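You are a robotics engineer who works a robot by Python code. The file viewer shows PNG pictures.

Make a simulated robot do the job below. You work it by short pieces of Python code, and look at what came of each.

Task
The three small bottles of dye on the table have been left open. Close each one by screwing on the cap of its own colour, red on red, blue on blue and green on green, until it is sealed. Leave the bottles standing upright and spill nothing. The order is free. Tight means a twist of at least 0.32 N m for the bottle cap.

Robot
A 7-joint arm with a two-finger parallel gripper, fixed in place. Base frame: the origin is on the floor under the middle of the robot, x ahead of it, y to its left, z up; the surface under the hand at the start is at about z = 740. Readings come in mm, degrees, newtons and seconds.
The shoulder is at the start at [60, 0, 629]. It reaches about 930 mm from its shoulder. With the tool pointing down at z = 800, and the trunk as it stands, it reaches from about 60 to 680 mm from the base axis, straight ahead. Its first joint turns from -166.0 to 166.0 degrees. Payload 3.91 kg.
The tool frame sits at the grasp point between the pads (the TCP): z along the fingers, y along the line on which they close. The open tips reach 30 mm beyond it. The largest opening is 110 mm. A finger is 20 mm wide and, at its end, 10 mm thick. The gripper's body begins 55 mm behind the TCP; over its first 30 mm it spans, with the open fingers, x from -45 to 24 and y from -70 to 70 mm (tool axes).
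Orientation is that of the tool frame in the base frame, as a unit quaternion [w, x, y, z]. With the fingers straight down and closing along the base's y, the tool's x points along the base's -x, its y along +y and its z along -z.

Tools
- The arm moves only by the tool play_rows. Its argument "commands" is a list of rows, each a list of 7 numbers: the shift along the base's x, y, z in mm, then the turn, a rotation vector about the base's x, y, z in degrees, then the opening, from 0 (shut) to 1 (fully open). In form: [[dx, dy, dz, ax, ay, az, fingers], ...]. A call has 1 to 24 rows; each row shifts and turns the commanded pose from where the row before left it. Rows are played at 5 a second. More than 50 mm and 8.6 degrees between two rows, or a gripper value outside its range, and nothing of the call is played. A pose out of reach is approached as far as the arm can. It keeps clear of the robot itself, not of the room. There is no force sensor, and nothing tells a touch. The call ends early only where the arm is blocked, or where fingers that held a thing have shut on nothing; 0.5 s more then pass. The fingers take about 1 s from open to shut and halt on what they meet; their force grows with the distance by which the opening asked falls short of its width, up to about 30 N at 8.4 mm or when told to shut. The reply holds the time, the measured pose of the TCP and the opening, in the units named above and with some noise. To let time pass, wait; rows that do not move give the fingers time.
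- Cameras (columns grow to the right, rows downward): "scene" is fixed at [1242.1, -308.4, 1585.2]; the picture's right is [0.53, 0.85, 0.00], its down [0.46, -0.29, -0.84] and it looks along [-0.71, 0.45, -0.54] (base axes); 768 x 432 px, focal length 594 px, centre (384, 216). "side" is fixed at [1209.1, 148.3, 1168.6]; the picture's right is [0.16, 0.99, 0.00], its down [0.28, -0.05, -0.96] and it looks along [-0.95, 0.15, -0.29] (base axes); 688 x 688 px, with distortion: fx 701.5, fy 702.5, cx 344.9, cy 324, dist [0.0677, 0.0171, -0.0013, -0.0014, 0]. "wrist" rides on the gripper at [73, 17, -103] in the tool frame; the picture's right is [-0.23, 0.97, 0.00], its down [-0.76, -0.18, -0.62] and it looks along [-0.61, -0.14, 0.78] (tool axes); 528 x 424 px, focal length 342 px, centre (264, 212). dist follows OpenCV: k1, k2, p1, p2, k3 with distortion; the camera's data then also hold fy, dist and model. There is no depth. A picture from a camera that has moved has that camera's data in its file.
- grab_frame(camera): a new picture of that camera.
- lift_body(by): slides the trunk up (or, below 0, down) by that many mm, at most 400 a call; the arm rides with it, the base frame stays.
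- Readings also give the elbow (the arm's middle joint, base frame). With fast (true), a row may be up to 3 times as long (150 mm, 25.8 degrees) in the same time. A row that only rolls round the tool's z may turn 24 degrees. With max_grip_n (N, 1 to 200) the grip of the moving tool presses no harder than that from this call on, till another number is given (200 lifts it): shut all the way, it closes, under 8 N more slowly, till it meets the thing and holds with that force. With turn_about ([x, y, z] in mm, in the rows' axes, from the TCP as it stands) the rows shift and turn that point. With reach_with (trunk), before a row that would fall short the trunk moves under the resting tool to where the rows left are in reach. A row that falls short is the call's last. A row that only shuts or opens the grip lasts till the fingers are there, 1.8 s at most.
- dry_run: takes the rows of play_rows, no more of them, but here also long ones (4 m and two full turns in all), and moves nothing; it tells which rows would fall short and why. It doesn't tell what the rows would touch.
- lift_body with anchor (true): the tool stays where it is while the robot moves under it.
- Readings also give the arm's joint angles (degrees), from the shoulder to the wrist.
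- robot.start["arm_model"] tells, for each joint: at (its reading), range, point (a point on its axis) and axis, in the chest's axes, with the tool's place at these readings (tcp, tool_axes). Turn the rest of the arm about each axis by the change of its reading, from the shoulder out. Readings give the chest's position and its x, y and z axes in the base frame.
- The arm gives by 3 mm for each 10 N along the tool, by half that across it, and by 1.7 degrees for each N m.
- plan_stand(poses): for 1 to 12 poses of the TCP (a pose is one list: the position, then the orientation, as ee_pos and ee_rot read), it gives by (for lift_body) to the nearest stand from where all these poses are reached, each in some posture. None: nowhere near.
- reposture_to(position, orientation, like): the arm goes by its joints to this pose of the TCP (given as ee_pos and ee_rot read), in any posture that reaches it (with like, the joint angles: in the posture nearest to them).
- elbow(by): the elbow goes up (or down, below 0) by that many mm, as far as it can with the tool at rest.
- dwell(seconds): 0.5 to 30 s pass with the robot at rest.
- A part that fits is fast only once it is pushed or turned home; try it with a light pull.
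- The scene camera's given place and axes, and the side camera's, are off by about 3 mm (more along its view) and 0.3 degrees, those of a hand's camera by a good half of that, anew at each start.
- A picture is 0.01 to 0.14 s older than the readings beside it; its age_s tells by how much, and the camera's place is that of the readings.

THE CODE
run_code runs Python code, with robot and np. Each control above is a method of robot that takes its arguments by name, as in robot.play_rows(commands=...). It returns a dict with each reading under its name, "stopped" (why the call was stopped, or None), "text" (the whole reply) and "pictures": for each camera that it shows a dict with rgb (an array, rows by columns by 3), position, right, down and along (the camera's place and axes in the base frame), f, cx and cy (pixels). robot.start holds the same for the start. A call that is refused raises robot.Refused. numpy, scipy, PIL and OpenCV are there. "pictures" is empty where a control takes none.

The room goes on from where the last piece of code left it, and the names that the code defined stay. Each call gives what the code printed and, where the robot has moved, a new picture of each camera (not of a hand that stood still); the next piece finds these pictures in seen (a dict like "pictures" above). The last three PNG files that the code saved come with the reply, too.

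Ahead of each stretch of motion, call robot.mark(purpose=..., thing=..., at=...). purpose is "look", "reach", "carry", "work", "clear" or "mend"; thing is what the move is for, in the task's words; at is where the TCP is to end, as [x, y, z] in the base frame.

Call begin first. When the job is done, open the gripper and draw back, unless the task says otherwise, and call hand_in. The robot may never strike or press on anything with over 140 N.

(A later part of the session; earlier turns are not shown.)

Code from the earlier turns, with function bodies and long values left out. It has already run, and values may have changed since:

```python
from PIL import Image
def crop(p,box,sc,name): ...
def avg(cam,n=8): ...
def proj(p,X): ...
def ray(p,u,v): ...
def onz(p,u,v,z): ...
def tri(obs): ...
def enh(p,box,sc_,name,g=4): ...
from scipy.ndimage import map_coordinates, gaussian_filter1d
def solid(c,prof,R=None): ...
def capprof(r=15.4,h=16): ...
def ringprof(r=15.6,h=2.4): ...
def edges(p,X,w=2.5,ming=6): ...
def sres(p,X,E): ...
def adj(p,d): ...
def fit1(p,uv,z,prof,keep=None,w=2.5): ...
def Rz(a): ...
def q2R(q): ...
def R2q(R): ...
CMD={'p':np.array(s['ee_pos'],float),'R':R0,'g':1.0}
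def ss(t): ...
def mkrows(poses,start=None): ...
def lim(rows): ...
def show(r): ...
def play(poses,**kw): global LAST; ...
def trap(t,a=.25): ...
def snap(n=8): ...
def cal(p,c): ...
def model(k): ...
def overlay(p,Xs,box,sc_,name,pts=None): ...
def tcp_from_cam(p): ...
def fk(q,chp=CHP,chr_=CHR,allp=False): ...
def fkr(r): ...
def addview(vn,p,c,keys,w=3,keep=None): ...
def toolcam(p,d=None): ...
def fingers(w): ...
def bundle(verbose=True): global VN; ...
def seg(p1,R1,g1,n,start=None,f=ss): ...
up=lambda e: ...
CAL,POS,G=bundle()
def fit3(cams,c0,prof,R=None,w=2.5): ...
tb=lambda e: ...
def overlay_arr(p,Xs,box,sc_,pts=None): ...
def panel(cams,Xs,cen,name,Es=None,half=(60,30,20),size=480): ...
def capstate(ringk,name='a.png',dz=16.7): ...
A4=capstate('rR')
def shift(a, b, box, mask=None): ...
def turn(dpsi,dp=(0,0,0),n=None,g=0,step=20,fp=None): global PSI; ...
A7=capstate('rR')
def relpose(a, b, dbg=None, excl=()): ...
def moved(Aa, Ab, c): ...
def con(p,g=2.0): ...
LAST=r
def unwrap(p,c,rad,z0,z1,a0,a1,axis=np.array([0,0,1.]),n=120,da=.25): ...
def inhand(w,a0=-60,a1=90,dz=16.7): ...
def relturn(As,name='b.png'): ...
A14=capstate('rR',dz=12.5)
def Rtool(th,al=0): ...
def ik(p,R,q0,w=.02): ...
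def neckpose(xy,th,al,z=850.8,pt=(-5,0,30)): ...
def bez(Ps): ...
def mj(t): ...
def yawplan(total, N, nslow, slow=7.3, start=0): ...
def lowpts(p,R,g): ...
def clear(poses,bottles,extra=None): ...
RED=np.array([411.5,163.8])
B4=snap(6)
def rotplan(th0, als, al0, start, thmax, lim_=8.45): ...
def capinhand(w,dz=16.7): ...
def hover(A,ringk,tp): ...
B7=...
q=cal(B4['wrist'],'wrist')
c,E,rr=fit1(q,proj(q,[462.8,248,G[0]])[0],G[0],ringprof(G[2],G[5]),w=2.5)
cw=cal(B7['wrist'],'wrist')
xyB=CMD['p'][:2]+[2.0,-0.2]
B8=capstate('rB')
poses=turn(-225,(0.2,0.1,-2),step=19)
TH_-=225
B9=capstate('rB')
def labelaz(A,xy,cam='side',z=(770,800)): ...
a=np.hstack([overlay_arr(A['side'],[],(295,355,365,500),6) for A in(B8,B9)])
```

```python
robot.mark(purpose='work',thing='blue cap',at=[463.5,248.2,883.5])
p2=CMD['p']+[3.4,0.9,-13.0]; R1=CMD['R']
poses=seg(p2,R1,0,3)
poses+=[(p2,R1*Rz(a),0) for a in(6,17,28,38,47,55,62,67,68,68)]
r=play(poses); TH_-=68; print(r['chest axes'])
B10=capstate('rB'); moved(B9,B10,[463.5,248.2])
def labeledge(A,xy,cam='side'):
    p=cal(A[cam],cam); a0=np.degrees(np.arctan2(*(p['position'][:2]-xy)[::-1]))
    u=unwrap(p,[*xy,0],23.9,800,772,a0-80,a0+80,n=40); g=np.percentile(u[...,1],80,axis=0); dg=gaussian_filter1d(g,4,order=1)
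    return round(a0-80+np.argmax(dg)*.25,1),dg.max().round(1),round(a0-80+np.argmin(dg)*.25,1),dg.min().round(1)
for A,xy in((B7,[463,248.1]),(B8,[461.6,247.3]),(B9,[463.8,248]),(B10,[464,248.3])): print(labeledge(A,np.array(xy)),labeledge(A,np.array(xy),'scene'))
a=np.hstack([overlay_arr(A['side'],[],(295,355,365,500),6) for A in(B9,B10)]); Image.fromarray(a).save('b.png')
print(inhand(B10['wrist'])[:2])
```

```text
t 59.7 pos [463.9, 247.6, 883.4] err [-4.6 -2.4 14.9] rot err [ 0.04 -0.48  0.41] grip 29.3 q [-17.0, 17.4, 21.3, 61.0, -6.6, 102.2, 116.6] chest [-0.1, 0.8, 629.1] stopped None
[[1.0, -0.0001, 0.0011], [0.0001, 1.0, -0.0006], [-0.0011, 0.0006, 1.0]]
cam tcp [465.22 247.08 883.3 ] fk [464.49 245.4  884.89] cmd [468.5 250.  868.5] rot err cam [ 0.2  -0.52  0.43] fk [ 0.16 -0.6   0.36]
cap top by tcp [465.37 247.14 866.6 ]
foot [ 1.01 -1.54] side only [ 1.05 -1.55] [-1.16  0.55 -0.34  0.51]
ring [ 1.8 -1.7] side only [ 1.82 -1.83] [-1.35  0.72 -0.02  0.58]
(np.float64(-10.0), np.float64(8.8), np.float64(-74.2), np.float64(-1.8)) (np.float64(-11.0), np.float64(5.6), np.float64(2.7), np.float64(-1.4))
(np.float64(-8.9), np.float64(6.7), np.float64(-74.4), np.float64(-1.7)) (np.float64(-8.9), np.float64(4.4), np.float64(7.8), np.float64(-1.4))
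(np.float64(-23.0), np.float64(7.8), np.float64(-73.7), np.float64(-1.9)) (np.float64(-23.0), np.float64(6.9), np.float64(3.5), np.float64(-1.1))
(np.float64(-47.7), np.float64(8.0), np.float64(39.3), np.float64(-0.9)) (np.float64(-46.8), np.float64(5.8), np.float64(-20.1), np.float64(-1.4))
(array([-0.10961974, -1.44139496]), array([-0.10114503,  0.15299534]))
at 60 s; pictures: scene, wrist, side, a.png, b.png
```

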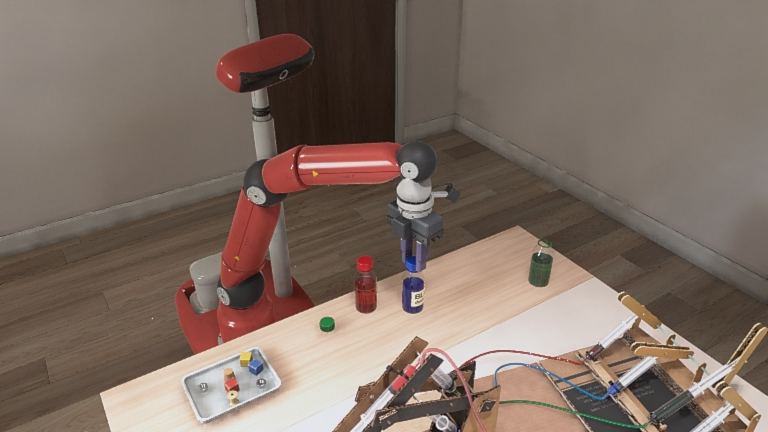

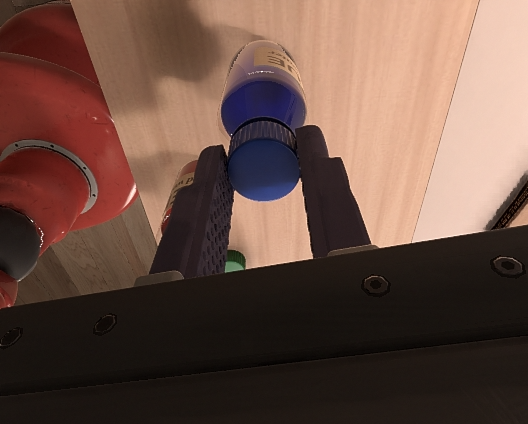

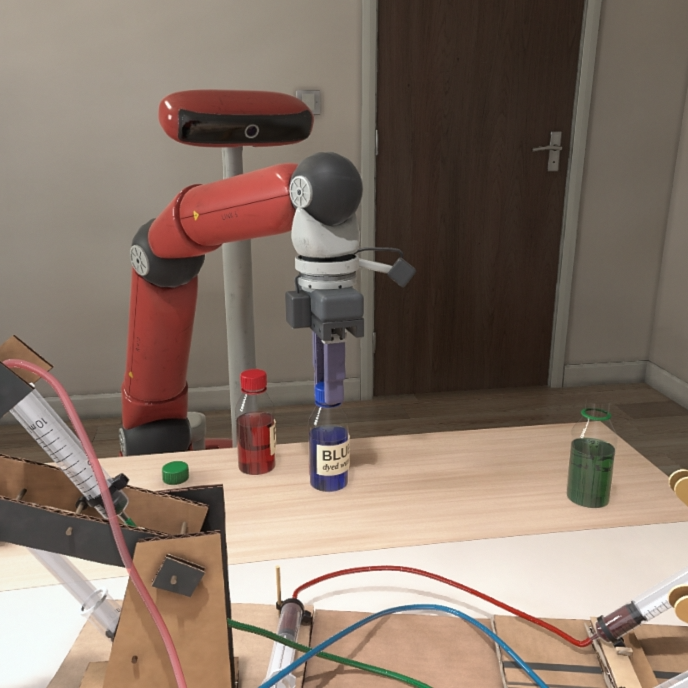

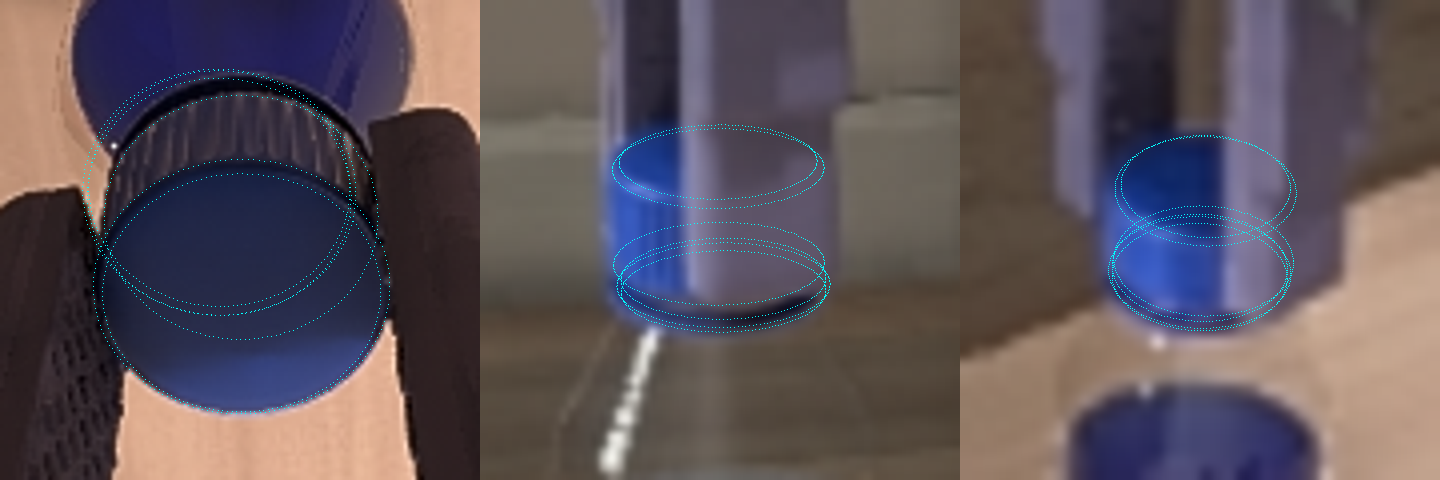

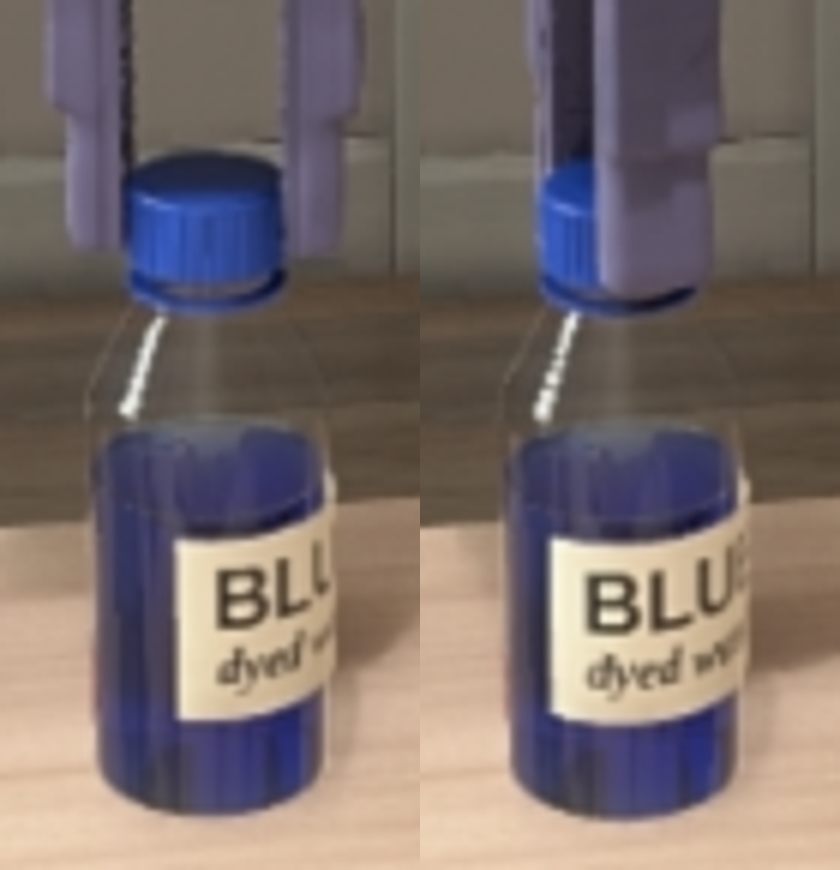

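```python
p2=CMD['p']+[0.4,0.1,-1.5]; R1=CMD['R']
poses=[(p2,R1*Rz(a),0) for a in(3,9,14,16,16)]
r=play(poses); TH_-=16; print(r['chest axes'])
B11=capstate('rB'); moved(B10,B11,[465,246.6])
def cmpturn(As,name='b.png'):
    ims=[];prev=None
    for A,dz in As:
        ft,tp,lab,rib=inhand(A['wrist'],dz=dz)
        g=np.log(lab[30:90,:,2].mean(0)/lab[30:90,:,0].mean(0)); dg=gaussian_filter1d(g,4,order=1); i=np.argmax(abs(dg[100:480]))+100
        rb=np.log(np.maximum(rib.mean((0,2)),1)); rb=rb-gaussian_filter1d(rb,25); an=np.arange(-60,90,.25); wn=np.exp(-((an-13)/35)**2)
        print('foot',ft.round(2),'top',tp.round(2),'label edge',-60+i*.25,'rib phase',round(-np.degrees(np.angle((rb*wn*np.exp(-40j*np.radians(an))).sum()))/40,2))
        ims+=[lab,rib*1.6]
    Image.fromarray(np.clip(np.vstack(ims),0,255).astype(np.uint8)).resize((1200,180*len(As))).save(name)
cmpturn([(B9,16.7),(B10,16.5),(B11,16.2)])
print(labeledge(B10,np.array([465.2,246.5])),labeledge(B11,np.array([465.2,246.5])))
print('red',labeledge(A4,np.array([408.9,159.9]),'scene'),labeledge(A4,np.array([408.9,159.9])),labeledge(A7,np.array([407,160.1]),'scene'),labeledge(A14,np.array([411.3,163.9])))
```

```text
t 60.8 pos [463.4, 247.5, 883.3] err [-5.5 -2.6 16.3] rot err [ 0.21 -0.58  0.84] grip 29.3 q [-18.6, 17.1, 18.8, 61.3, -5.6, 101.8, 131.6] chest [-0.2, 0.8, 629.2] stopped None
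[[1.0, 0.0, 0.0013], [0.0, 1.0, -0.0006], [-0.0013, 0.0006, 1.0]]
cam tcp [463.45 246.53 883.34] fk [464.08 246.11 884.35] cmd [468.9 250.1 867. ] rot err cam [ 0.24 -0.62  0.73] fk [ 0.39 -0.64  0.82]
cap top by tcp [463.63 246.6  866.64]
foot [-0.51 -0.13] side only [-0.52 -0.15] [-0.18 -0.21 -0.17 -0.12]
ring [-0.5  -0.19] side only [-0.23 -0.18] [-0.18 -0.07 -0.3  -0.14]
foot [-0.05 -0.46] top [0.01 0.11] label edge 53.25 rib phase -0.05
foot [-0.07 -1.44] top [0.05 0.17] label edge 1.75 rib phase -1.51
foot [-1.5  -1.02] top [0.14 0.1 ] label edge -2.75 rib phase -0.92
(np.float64(-42.6), np.float64(8.6), np.float64(-74.9), np.float64(-1.2)) (np.float64(-57.1), np.float64(5.7), np.float64(-11.1), np.float64(-1.4))
red (np.float64(-37.8), np.float64(3.5), np.float64(2.4), np.float64(-5.0)) (np.float64(-39.9), np.float64(5.2), np.float64(2.1), np.float64(-8.1)) (np.float64(36.0), np.float64(1.7), np.float64(-82.5), np.float64(-4.1)) (np.float64(41.5), np.float64(6.2), np.float64(60.8), np.float64(-1.2))
at 61 s; pictures: scene, wrist, side, a.png, b.png
```

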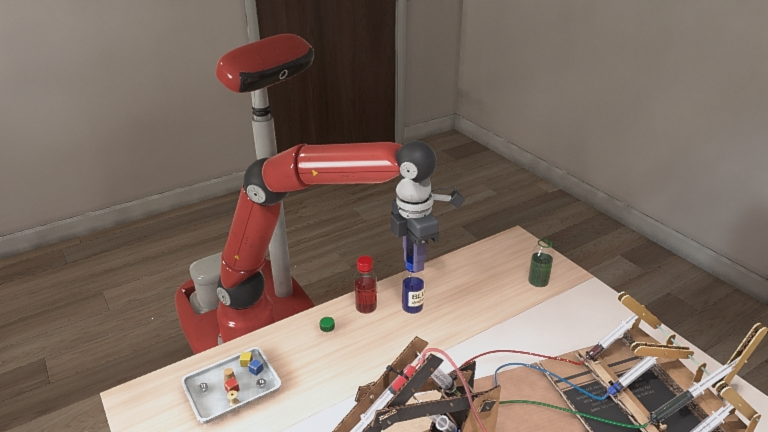

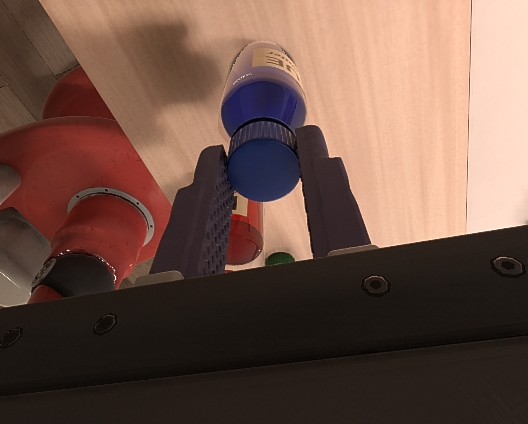

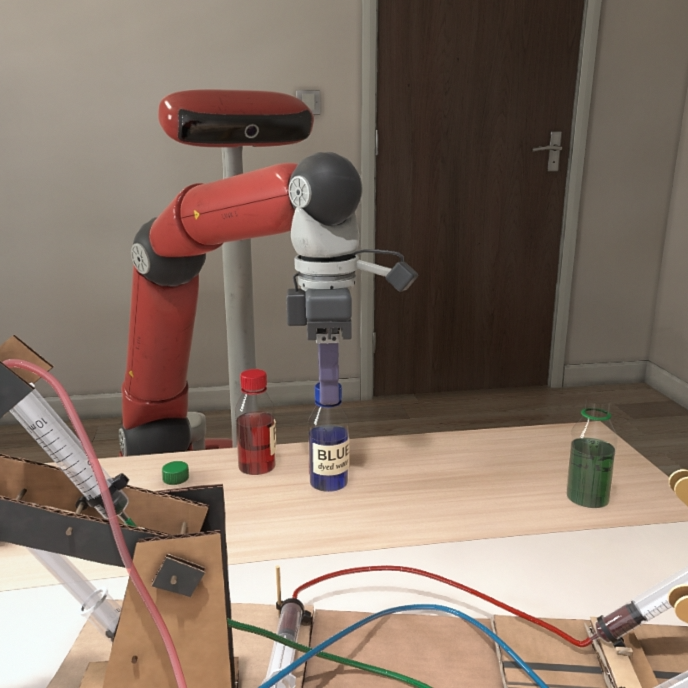

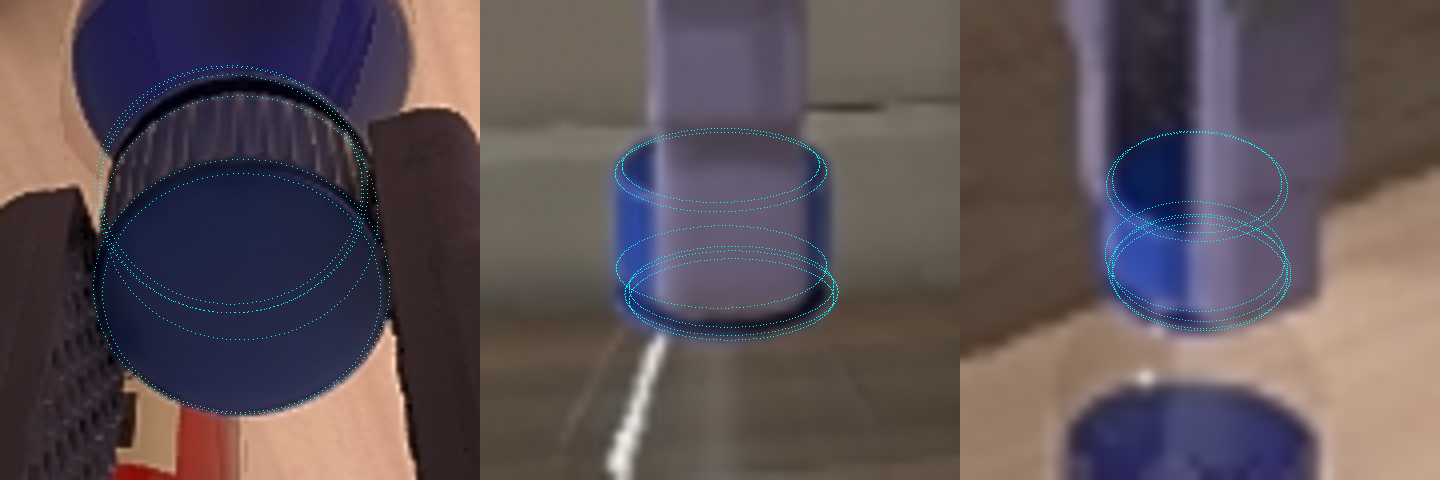

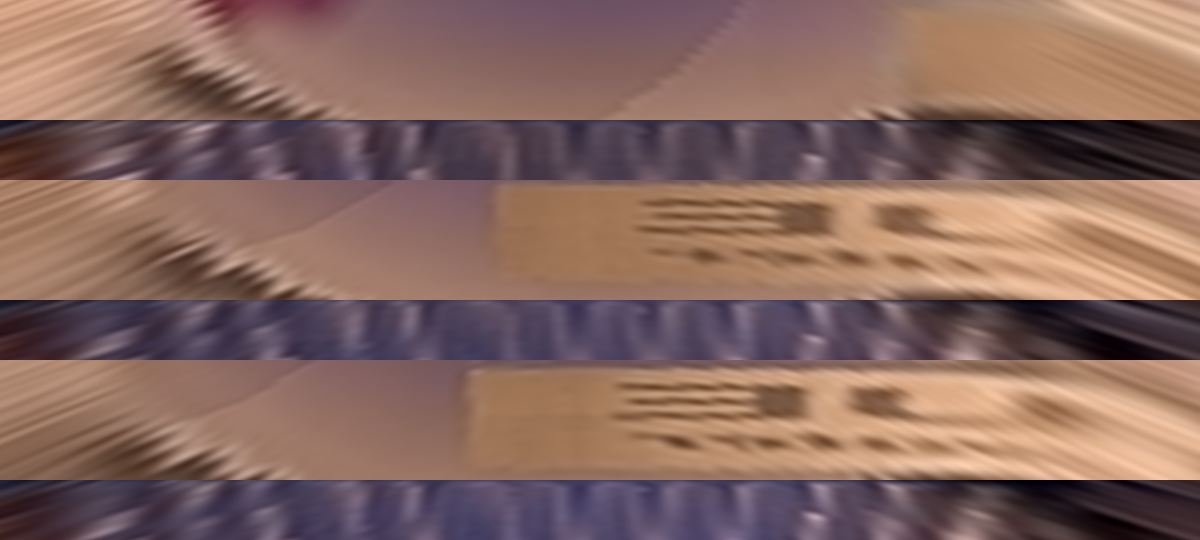

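```python
p1=np.array([465.2,247.6,882.8])
robot.mark(purpose='clear',thing='blue cap',at=p1.tolist())
poses=seg(p1,CMD['R'],0,3)+[(p1,CMD['R'],0.55)]
r=play(poses); print(r['chest axes'])
B12=capstate('rB')
d=relpose(B11['wrist'],B12['wrist'],excl=[POS['cG'],np.array([*RED,867])]); print('twist N m',-d[2]/1.7)
cmpturn([(B11,16.3),(B12,16.5)])
DG=np.array([402.,326]); BLUE=np.array([464.6,246.5])
th_g,al_g=70,46
pG,RG=neckpose(POS['rG'],th_g,al_g,z=849.6,pt=(-8,0,30)); pre=pG-RG.apply([0,0,36])
p0=CMD['p'].copy(); B=bez([p0,p0+[2,12,45],pre+[-25,-80,16],pre]); N=14
poses=[(B(ss(i/N)),Rtool(TH_+(th_g-TH_)*ss((i-1)/10),al_g*ss((i-1)/12)),.55-.1*ss((i-4)/6)) for i in range(1,N+1)]
rows=mkrows(poses); print(TH_,lim(rows),clear(poses,[BLUE,RED,POS['rG'][:2]]),pG)
print(robot.dry_run(commands=rows)['text']); print(ik(pG,RG,np.array(LAST['joint angles'])))
```

```text
t 62.1 pos [464.4, 247.7, 883.2] err [-0.8  0.1  0.4] rot err [ 0.08 -0.09  0.19] grip 60.4 q [-18.6, 16.8, 18.5, 61.4, -5.4, 102.3, 132.1] chest [0.7, -0.6, 629.7] stopped None
[[1.0, 0.0, -0.0018], [0.0, 1.0, -0.0023], [0.0018, 0.0023, 1.0]]
cam tcp [463.73 246.87 882.98] fk [463.59 242.54 884.66] cmd [465.2 247.6 882.8] rot err cam [ 0.06 -0.14  0.11] fk [ 0.12 -0.18  0.09]
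cap top by tcp [463.77 246.88 866.28]
image motion: shift [-0.26  0.   -0.73] rot [-0.273  0.575 -0.778] n 16003 2189 res 0.0014 of 0.0065
twist N m 0.45778231973206435
foot [-1.52 -1.04] top [0.06 0.08] label edge -2.75 rib phase -0.94
foot [-0.5  -0.53] top [-0.46  0.45] label edge -0.75 rib phase -1.31
83.0 (np.float64(28.3), np.float64(6.0), 14) [14, 14, 17, 33, 57, 85, 94, 102, 85, 61, 43, 31, 24, 21] [538.95714362 517.83581595 876.19446952]
every row is in reach
(array([-31.12531057,  34.30975354,  22.65719067,  46.65449461,   5.90802973,  58.4955695 , 154.08094865]), np.float64(0.0052778226726955275))
at 62 s; pictures: scene, wrist, side, a.png, b.png
```

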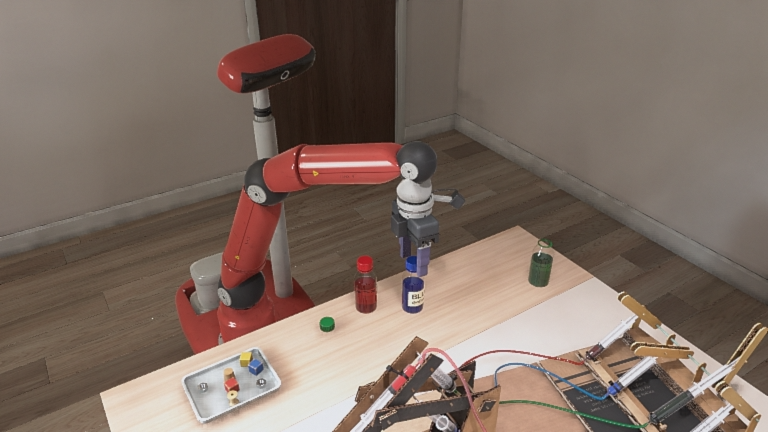

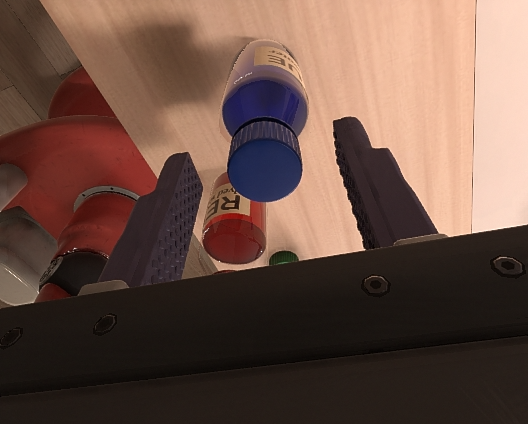

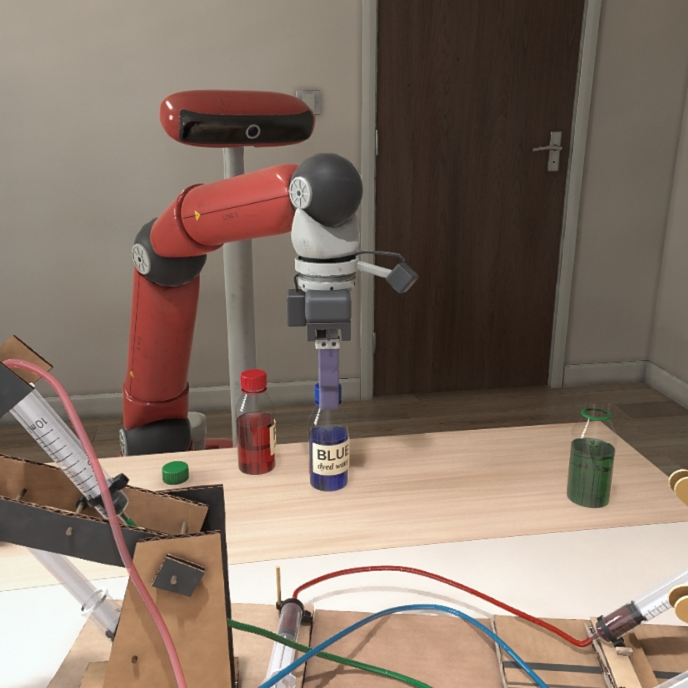

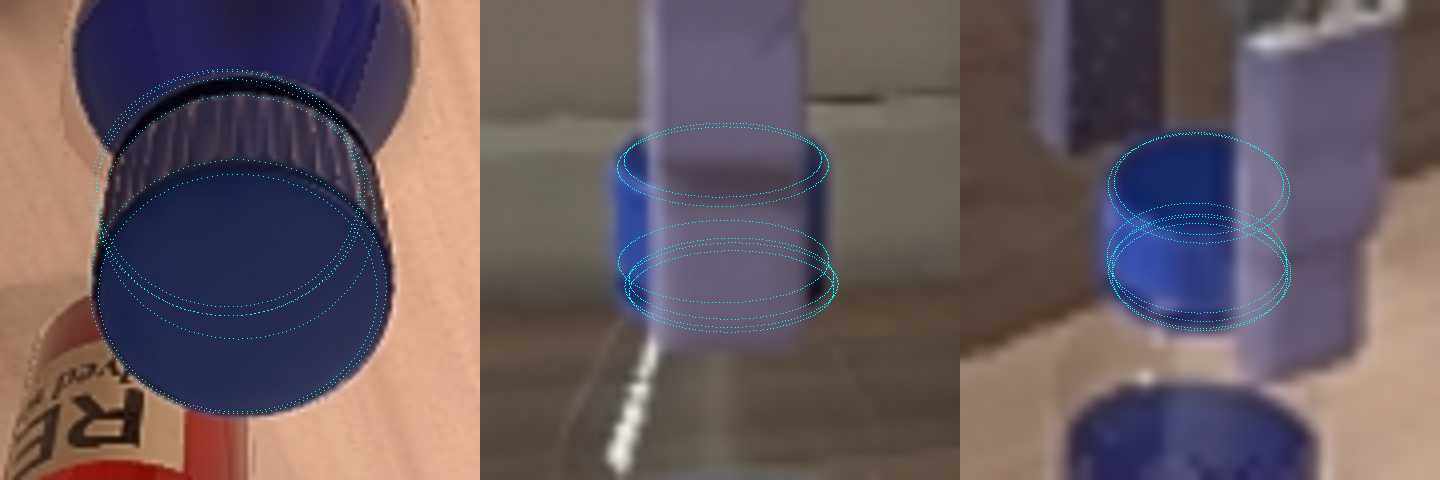

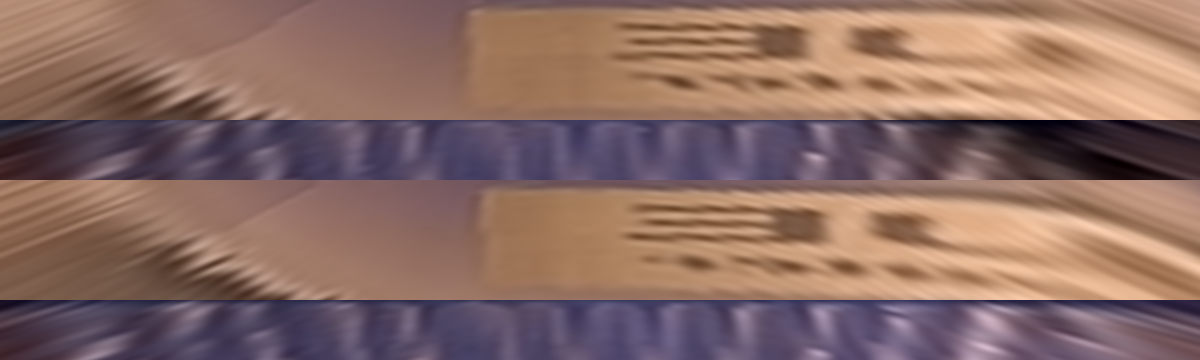

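```python
robot.mark(purpose='reach',thing='green bottle',at=pG.tolist())
r=play(poses)
C1=snap(6); w=C1['wrist']; print(tcp_from_cam(w)[0],fkr(r)[0],CMD['p'])
cw=cal(w,'wrist'); c,E,rr=fit1(cw,proj(cw,POS['rG'])[0],G[0],ringprof(G[2],G[5])); print(c-POS['rG'],rr.x[2],rr.fun.std())
panel([cal(C1[k],k) for k in('wrist','side','scene')],[model('rG')],POS['rG']+[0,0,10],'a.png',[E,None,None])
```

```text
t 65.4 pos [530.8, 491.6, 899.8] err [ 0.7 -1.9 -1.4] rot err [-0.01 -0.    0.  ] grip 49.4 q [-27.6, 29.9, 24.8, 50.1, 6.8, 59.7, 153.6] chest [0.9, -0.2, 629.8] stopped None
[528.55452554 491.76397851 899.80648107] [527.88008047 487.58027566 902.89036083] [530.10011036 493.50131707 901.20217085]
[1.20430364 1.36000941 0.        ] 0.32836991958690825 0.2762537666947187
at 65 s; pictures: scene, wrist, side, a.png
```

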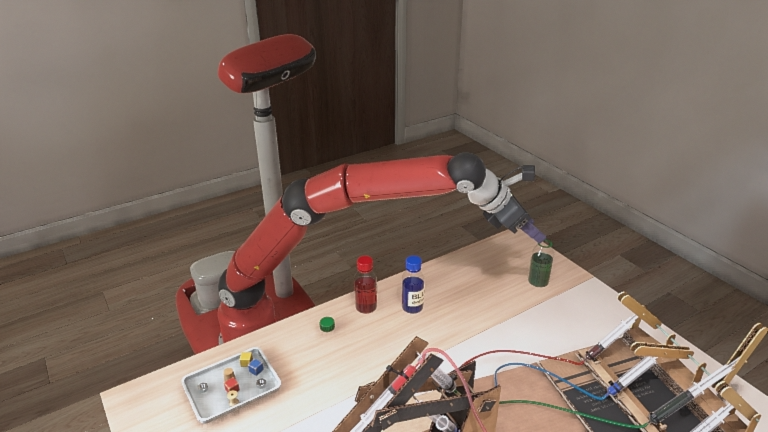

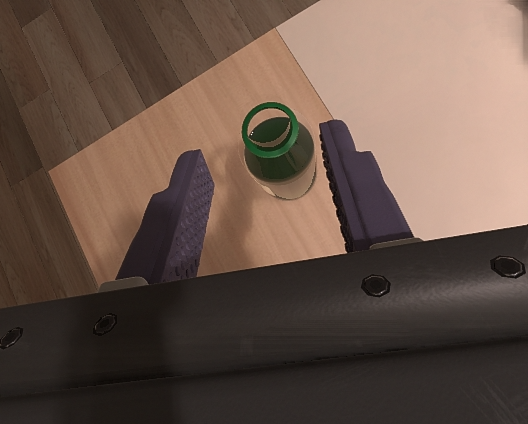

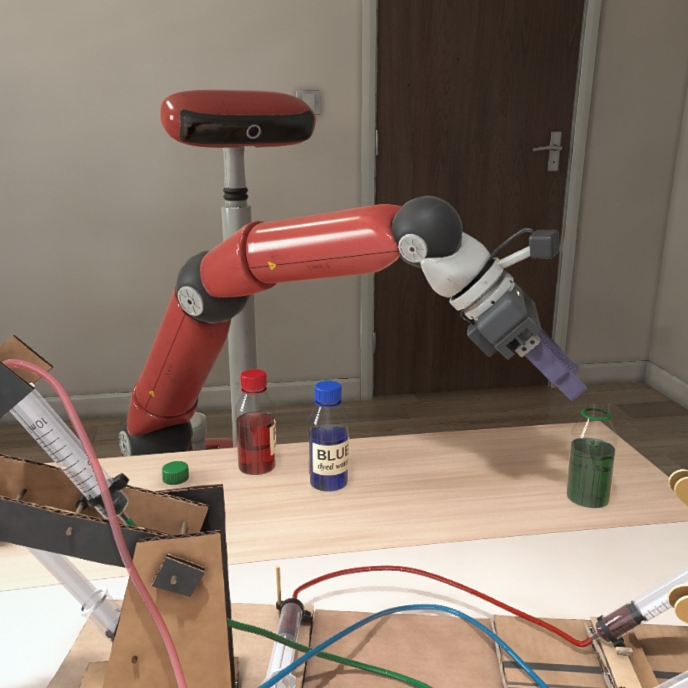

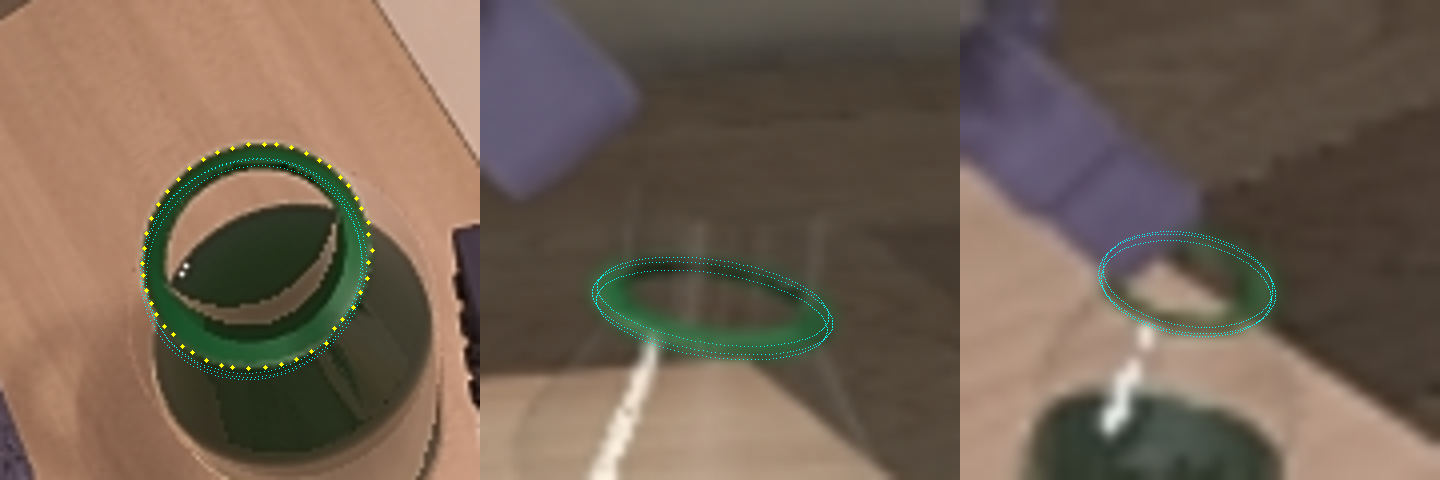

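```python
off=(CMD['p']-tcp_from_cam(w)[0])*.9; off[2]=1.2
pG,RG=neckpose(c,th_g,al_g,z=849.6,pt=(-8,0,30)); pG=pG+off
robot.mark(purpose='reach',thing='green bottle',at=pG.tolist())
poses=seg(pG,RG,.38,4)+[(pG,RG,.38),(pG,RG,0)]
r=play(poses,max_grip_n=20)
C2=snap(6); w=C2['wrist']; print(tcp_from_cam(w)[0],fkr(r)[0],CMD['p'])
panel([cal(C2[k],k) for k in('wrist','side','scene')],[model('rG')],POS['rG']+[0,0,10],'a.png')
moved(C1,C2,POS['rG'])
```

```text
t 67.7 pos [540.4, 520.7, 875.8] err [-1.2 -0.1 -1.6] rot err [-0.01 -0.    0.  ] grip 24.6 q [-30.8, 34.5, 23.6, 46.4, 5.1, 58.4, 154.4] chest [1.0, 2.3, 627.7] stopped None
[540.53522435 519.08226882 875.35598021] [539.3121164  517.66108862 876.40072365] [541.5524736  520.75943007 877.39446952]
foot [-1.16  0.53] side only [-1.19  0.58] [-0.03 -0.59 -0.26 -0.3 ]
ring [-0.2   0.34] side only [0.08 0.18] [ 0.19  0.02  0.04 -0.24]
at 68 s; pictures: scene, wrist, side, a.png
```

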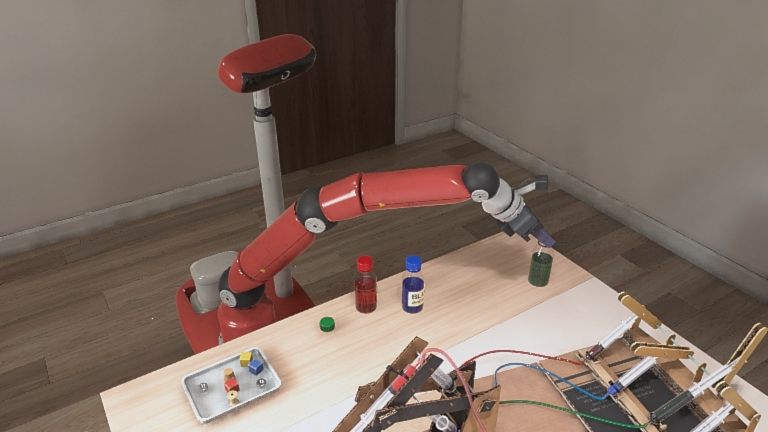

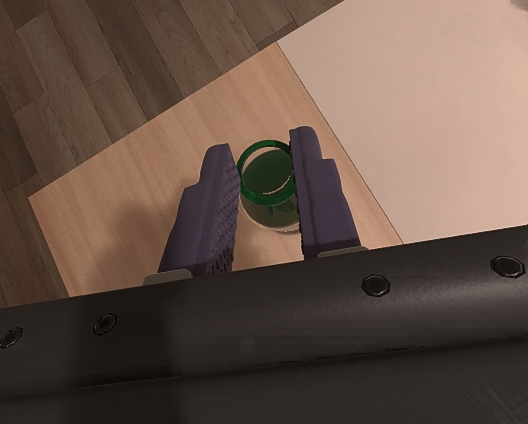

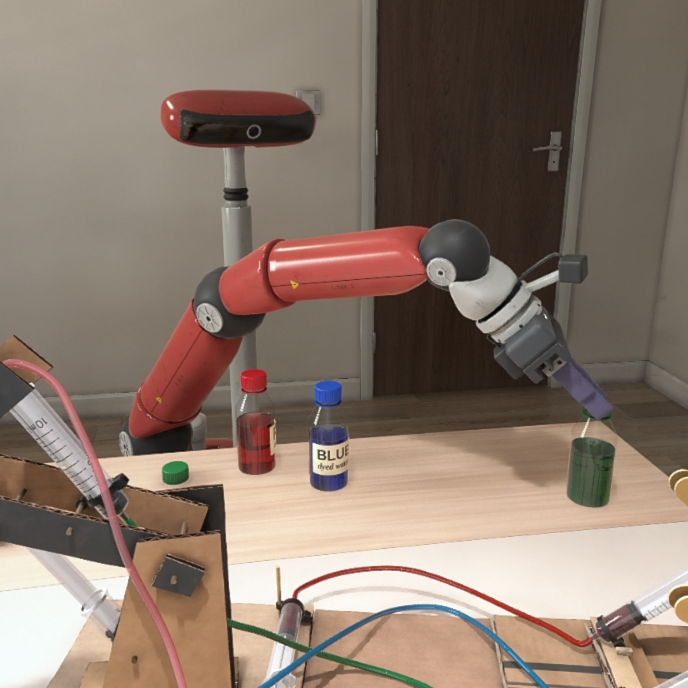

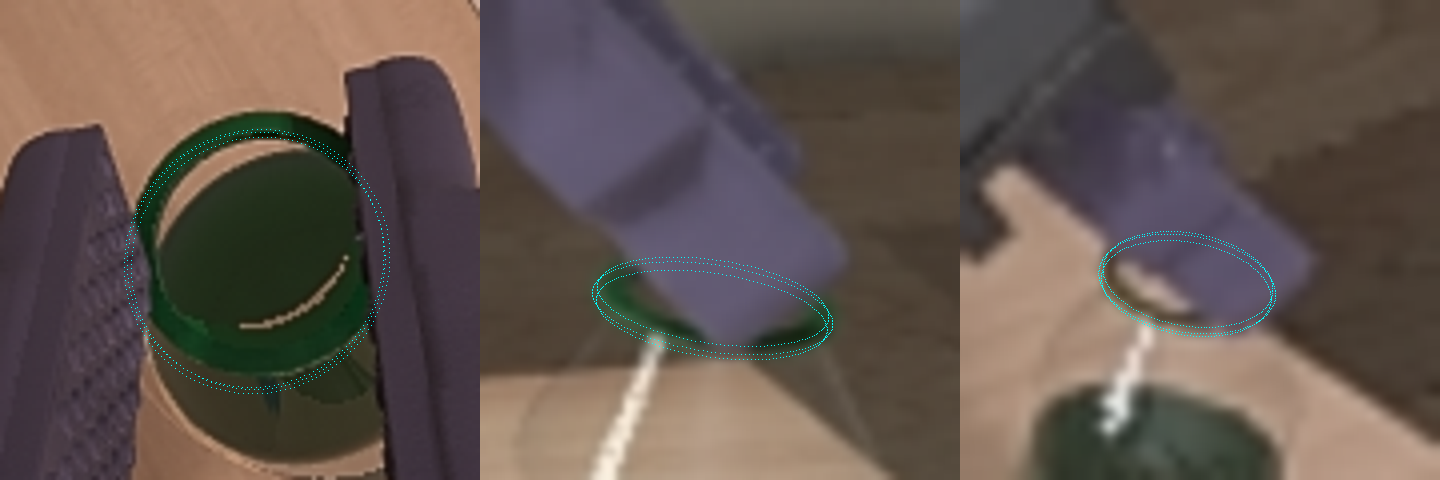

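```python
DG=np.array([402.,324])
p0=CMD['p'].copy(); p1=p0+[*(DG-c[:2]-[.5,1.0]),-2.0]; N=21
poses=[(np.array([*(p0+(p1-p0)*mj((i-1)/17))[:2],p0[2]+15*ss(i/4)-17*ss((i-15)/6)]),RG,0) for i in range(1,N+1)]
rows=mkrows(poses); print(lim(rows),clear(poses,[BLUE,RED])); d=robot.dry_run(commands=rows)['text']; print(d)
if d.startswith('every'):
    robot.mark(purpose='carry',thing='green bottle',at=p1.tolist())
    r=play(poses)
    C3=snap(6); w=C3['wrist']; print(tcp_from_cam(w)[0],fkr(r)[0],CMD['p'])
    def bottle(xy): return [solid([*xy,G[0]],ringprof(G[2],G[5])),solid([*xy,744.5],[(22,0)])]
    panel([cal(C3[k],k) for k in('wrist','side','scene')],bottle(DG),np.array([*DG,800]),'a.png',half=(60,60,40))
```

```text
(np.float64(28.1), np.float64(0.0), 21) [196, 197, 196, 190, 179, 163, 143, 120, 97, 76, 60, 52, 47, 46, 47, 47, 44, 41, 37, 34, 33]
every row is in reach
t 72.1 pos [396.0, 308.6, 874.9] err [-1.4 -0.9 -0.5] rot err [-0.19  0.06 -0.07] grip 24.6 q [-6.6, -9.0, 20.6, 102.3, 39.9, 55.4, 123.8] chest [1.5, 1.9, 628.1] stopped None
[396.30067071 307.96465677 875.05799737] [395.42870949 307.93586458 875.67934031] [397.41086253 309.5069784  875.39446952]
at 72 s; pictures: scene, wrist, side, a.png
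```

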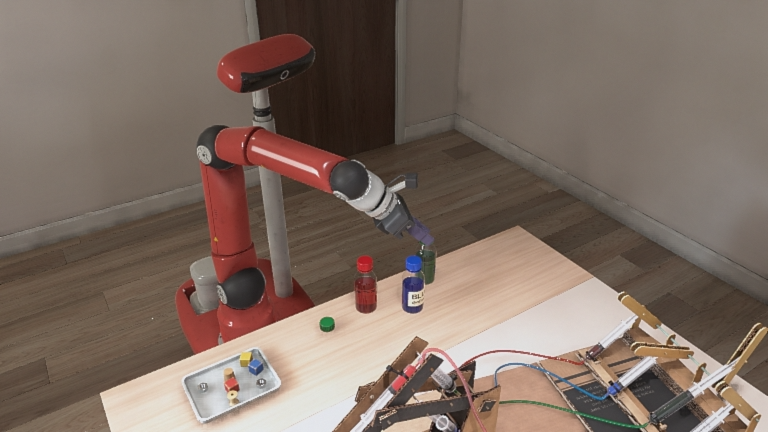

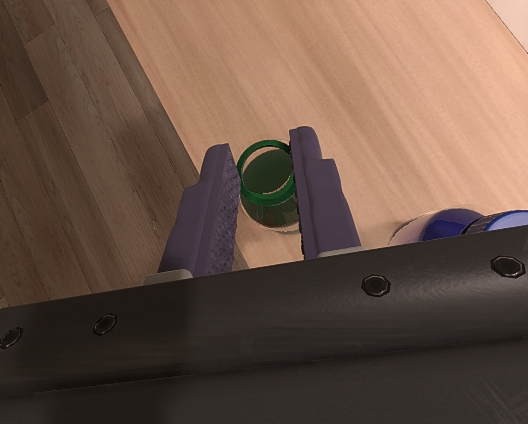

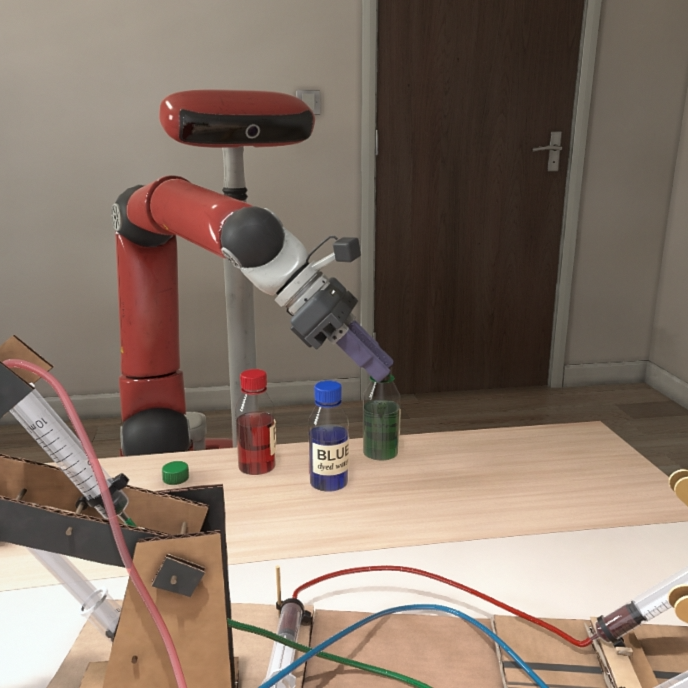

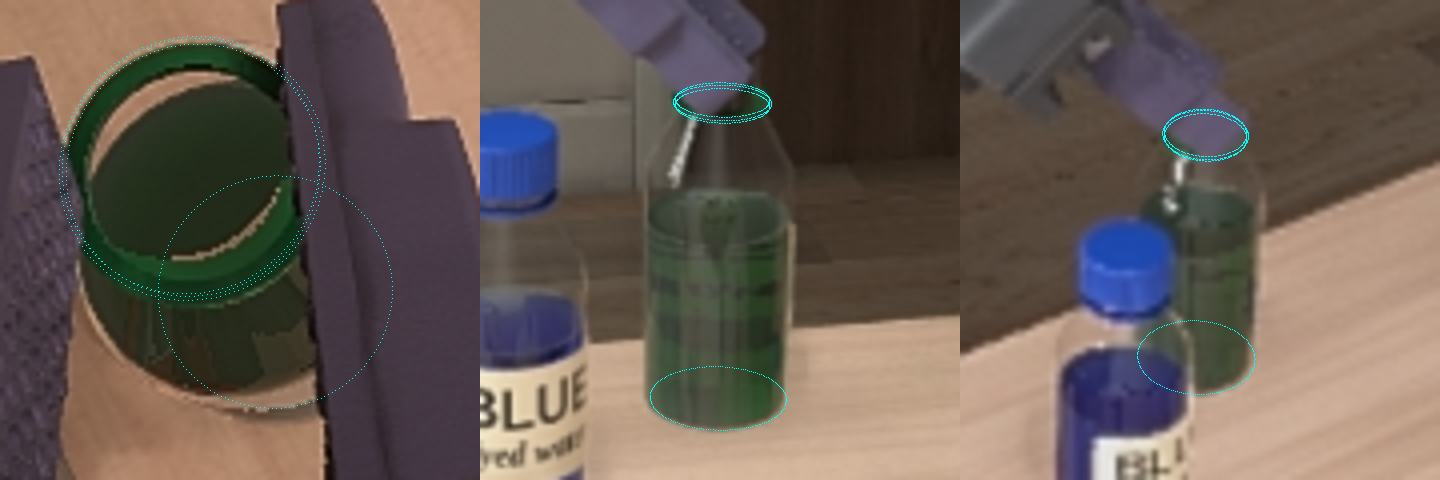

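```python
p0=CMD['p'].copy(); R_=CMD['R']
tg=np.array([*POS['cG'][:2]+[0.8,0.8],812.]); N=22
B=bez([p0,p0-R_.apply([0,0,70])+[0,0,15],[400,180,935],tg+[0,0,150],tg+[0,0,70],tg])
als=[46*(1-trap((i-1)/16,.15)) for i in range(1,N+1)]; ths=rotplan(70,als,46,2,220)
poses=[(B(trap(i/N,.2)),Rtool(ths[i-1],als[i-1]),.5) for i in range(1,N+1)]
rows=mkrows(poses); cl=clear(poses,[BLUE,RED,DG]); print(lim(rows),ths[-1],cl,np.array([p for p,_,_ in poses]).round(0).tolist())
d=robot.dry_run(commands=rows)['text']; print(d)
if d.startswith('every') and min(cl)>=8 and min(cl[5:])>=15:
    robot.mark(purpose='clear',thing='green bottle',at=CMD['p'].tolist())
    r=play([(CMD['p'],CMD['R'],.5)],max_grip_n=200)
    C4=snap(6)
    robot.mark(purpose='reach',thing='green cap',at=[float(tg[0]),float(tg[1]),773.])
    r=play(poses); TH_=ths[-1]
    C5=snap(6); w=C5['wrist']; pc,Rk=tcp_from_cam(w); print(pc,fkr(r)[0],CMD['p'],(Rk*CMD['R'].inv()).as_rotvec(degrees=True))
    cw=cal(w,'wrist'); c,E,rr=fit1(cw,proj(cw,POS['cG'])[0],G[1],capprof(G[3],G[4]),w=4); print(c,c-POS['cG'],c-pc,len(E),rr.x[2],rr.fun.std())
    panel([cal(C5[k],k) for k in('wrist','side','scene')],[solid(c,capprof(G[3],G[4]))],c,'a.png',[E,None,None])
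    q=cal(C4['wrist'],'wrist'); rg,E,rr=fit1(q,proj(q,[*DG,G[0]])[0],G[0],ringprof(G[2],G[5]),w=2.5); print('green ring by wrist',rg,rr.x[2],rr.fun.std())
    panel([q,cal(C5['side'],'side'),cal(C5['scene'],'scene')],[solid(rg,ringprof(G[2],G[5]))],rg,'b.png',[E,None,None])
```

```text
(np.float64(19.6), np.float64(8.4), 22) 220.00000000000009 [11, 11, 13, 19, 31, 31, 33, 37, 42, 37, 33, 31, 27, 21, 23, 32, 31, 33, 26, 18, 19, 21] [[397.0, 308.0, 877.0], [396.0, 304.0, 882.0], [394.0, 296.0, 890.0], [392.0, 284.0, 900.0], [392.0, 268.0, 910.0], [392.0, 250.0, 918.0], [394.0, 232.0, 924.0], [396.0, 213.0, 928.0], [399.0, 194.0, 931.0], [402.0, 174.0, 932.0], [405.0, 155.0, 932.0], [408.0, 136.0, 929.0], [412.0, 118.0, 924.0], [415.0, 101.0, 915.0], [417.0, 86.0, 902.0], [419.0, 76.0, 885.0], [420.0, 71.0, 867.0], [421.0, 68.0, 848.0], [421.0, 67.0, 832.0], [421.0, 67.0, 821.0], [421.0, 67.0, 814.0], [421.0, 67.0, 812.0]]
every row is in reach
t 72.9 pos [395.9, 308.7, 875.1] err [-1.5 -0.8 -0.3] rot err [-0.33  0.09 -0.08] grip 55.4 q [-6.6, -8.9, 20.6, 102.2, 39.8, 55.4, 123.9] chest [1.5, 1.9, 628.1] stopped None
t 77.8 pos [418.4, 65.7, 810.4] err [-2.8 -1.  -1.6] rot err [-0.47 -0.05 -0.12] grip 55.4 q [1.1, -3.4, 10.7, 97.6, 0.3, 85.7, -30.3] chest [1.7, 1.6, 628.1] stopped None
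[419.98309944  65.68746216 811.6626624 ] [419.1910718   63.94199315 811.61139141] [421.18854506  66.72832507 812.        ] [-0.37592309 -0.07175988 -0.02876663]
[420.4717944   65.19730812 757.02603932] [ 0.08324934 -0.73101695  0.        ] [  0.48869496  -0.49015404 -54.63662308] 45 0.15814185240243353 0.15314054340994346
green ring by wrist [401.25648471 322.78271476 846.54725409] 0.2808924220131652 0.40522635311665
at 78 s; pictures: scene, wrist, side, a.png, b.png
```

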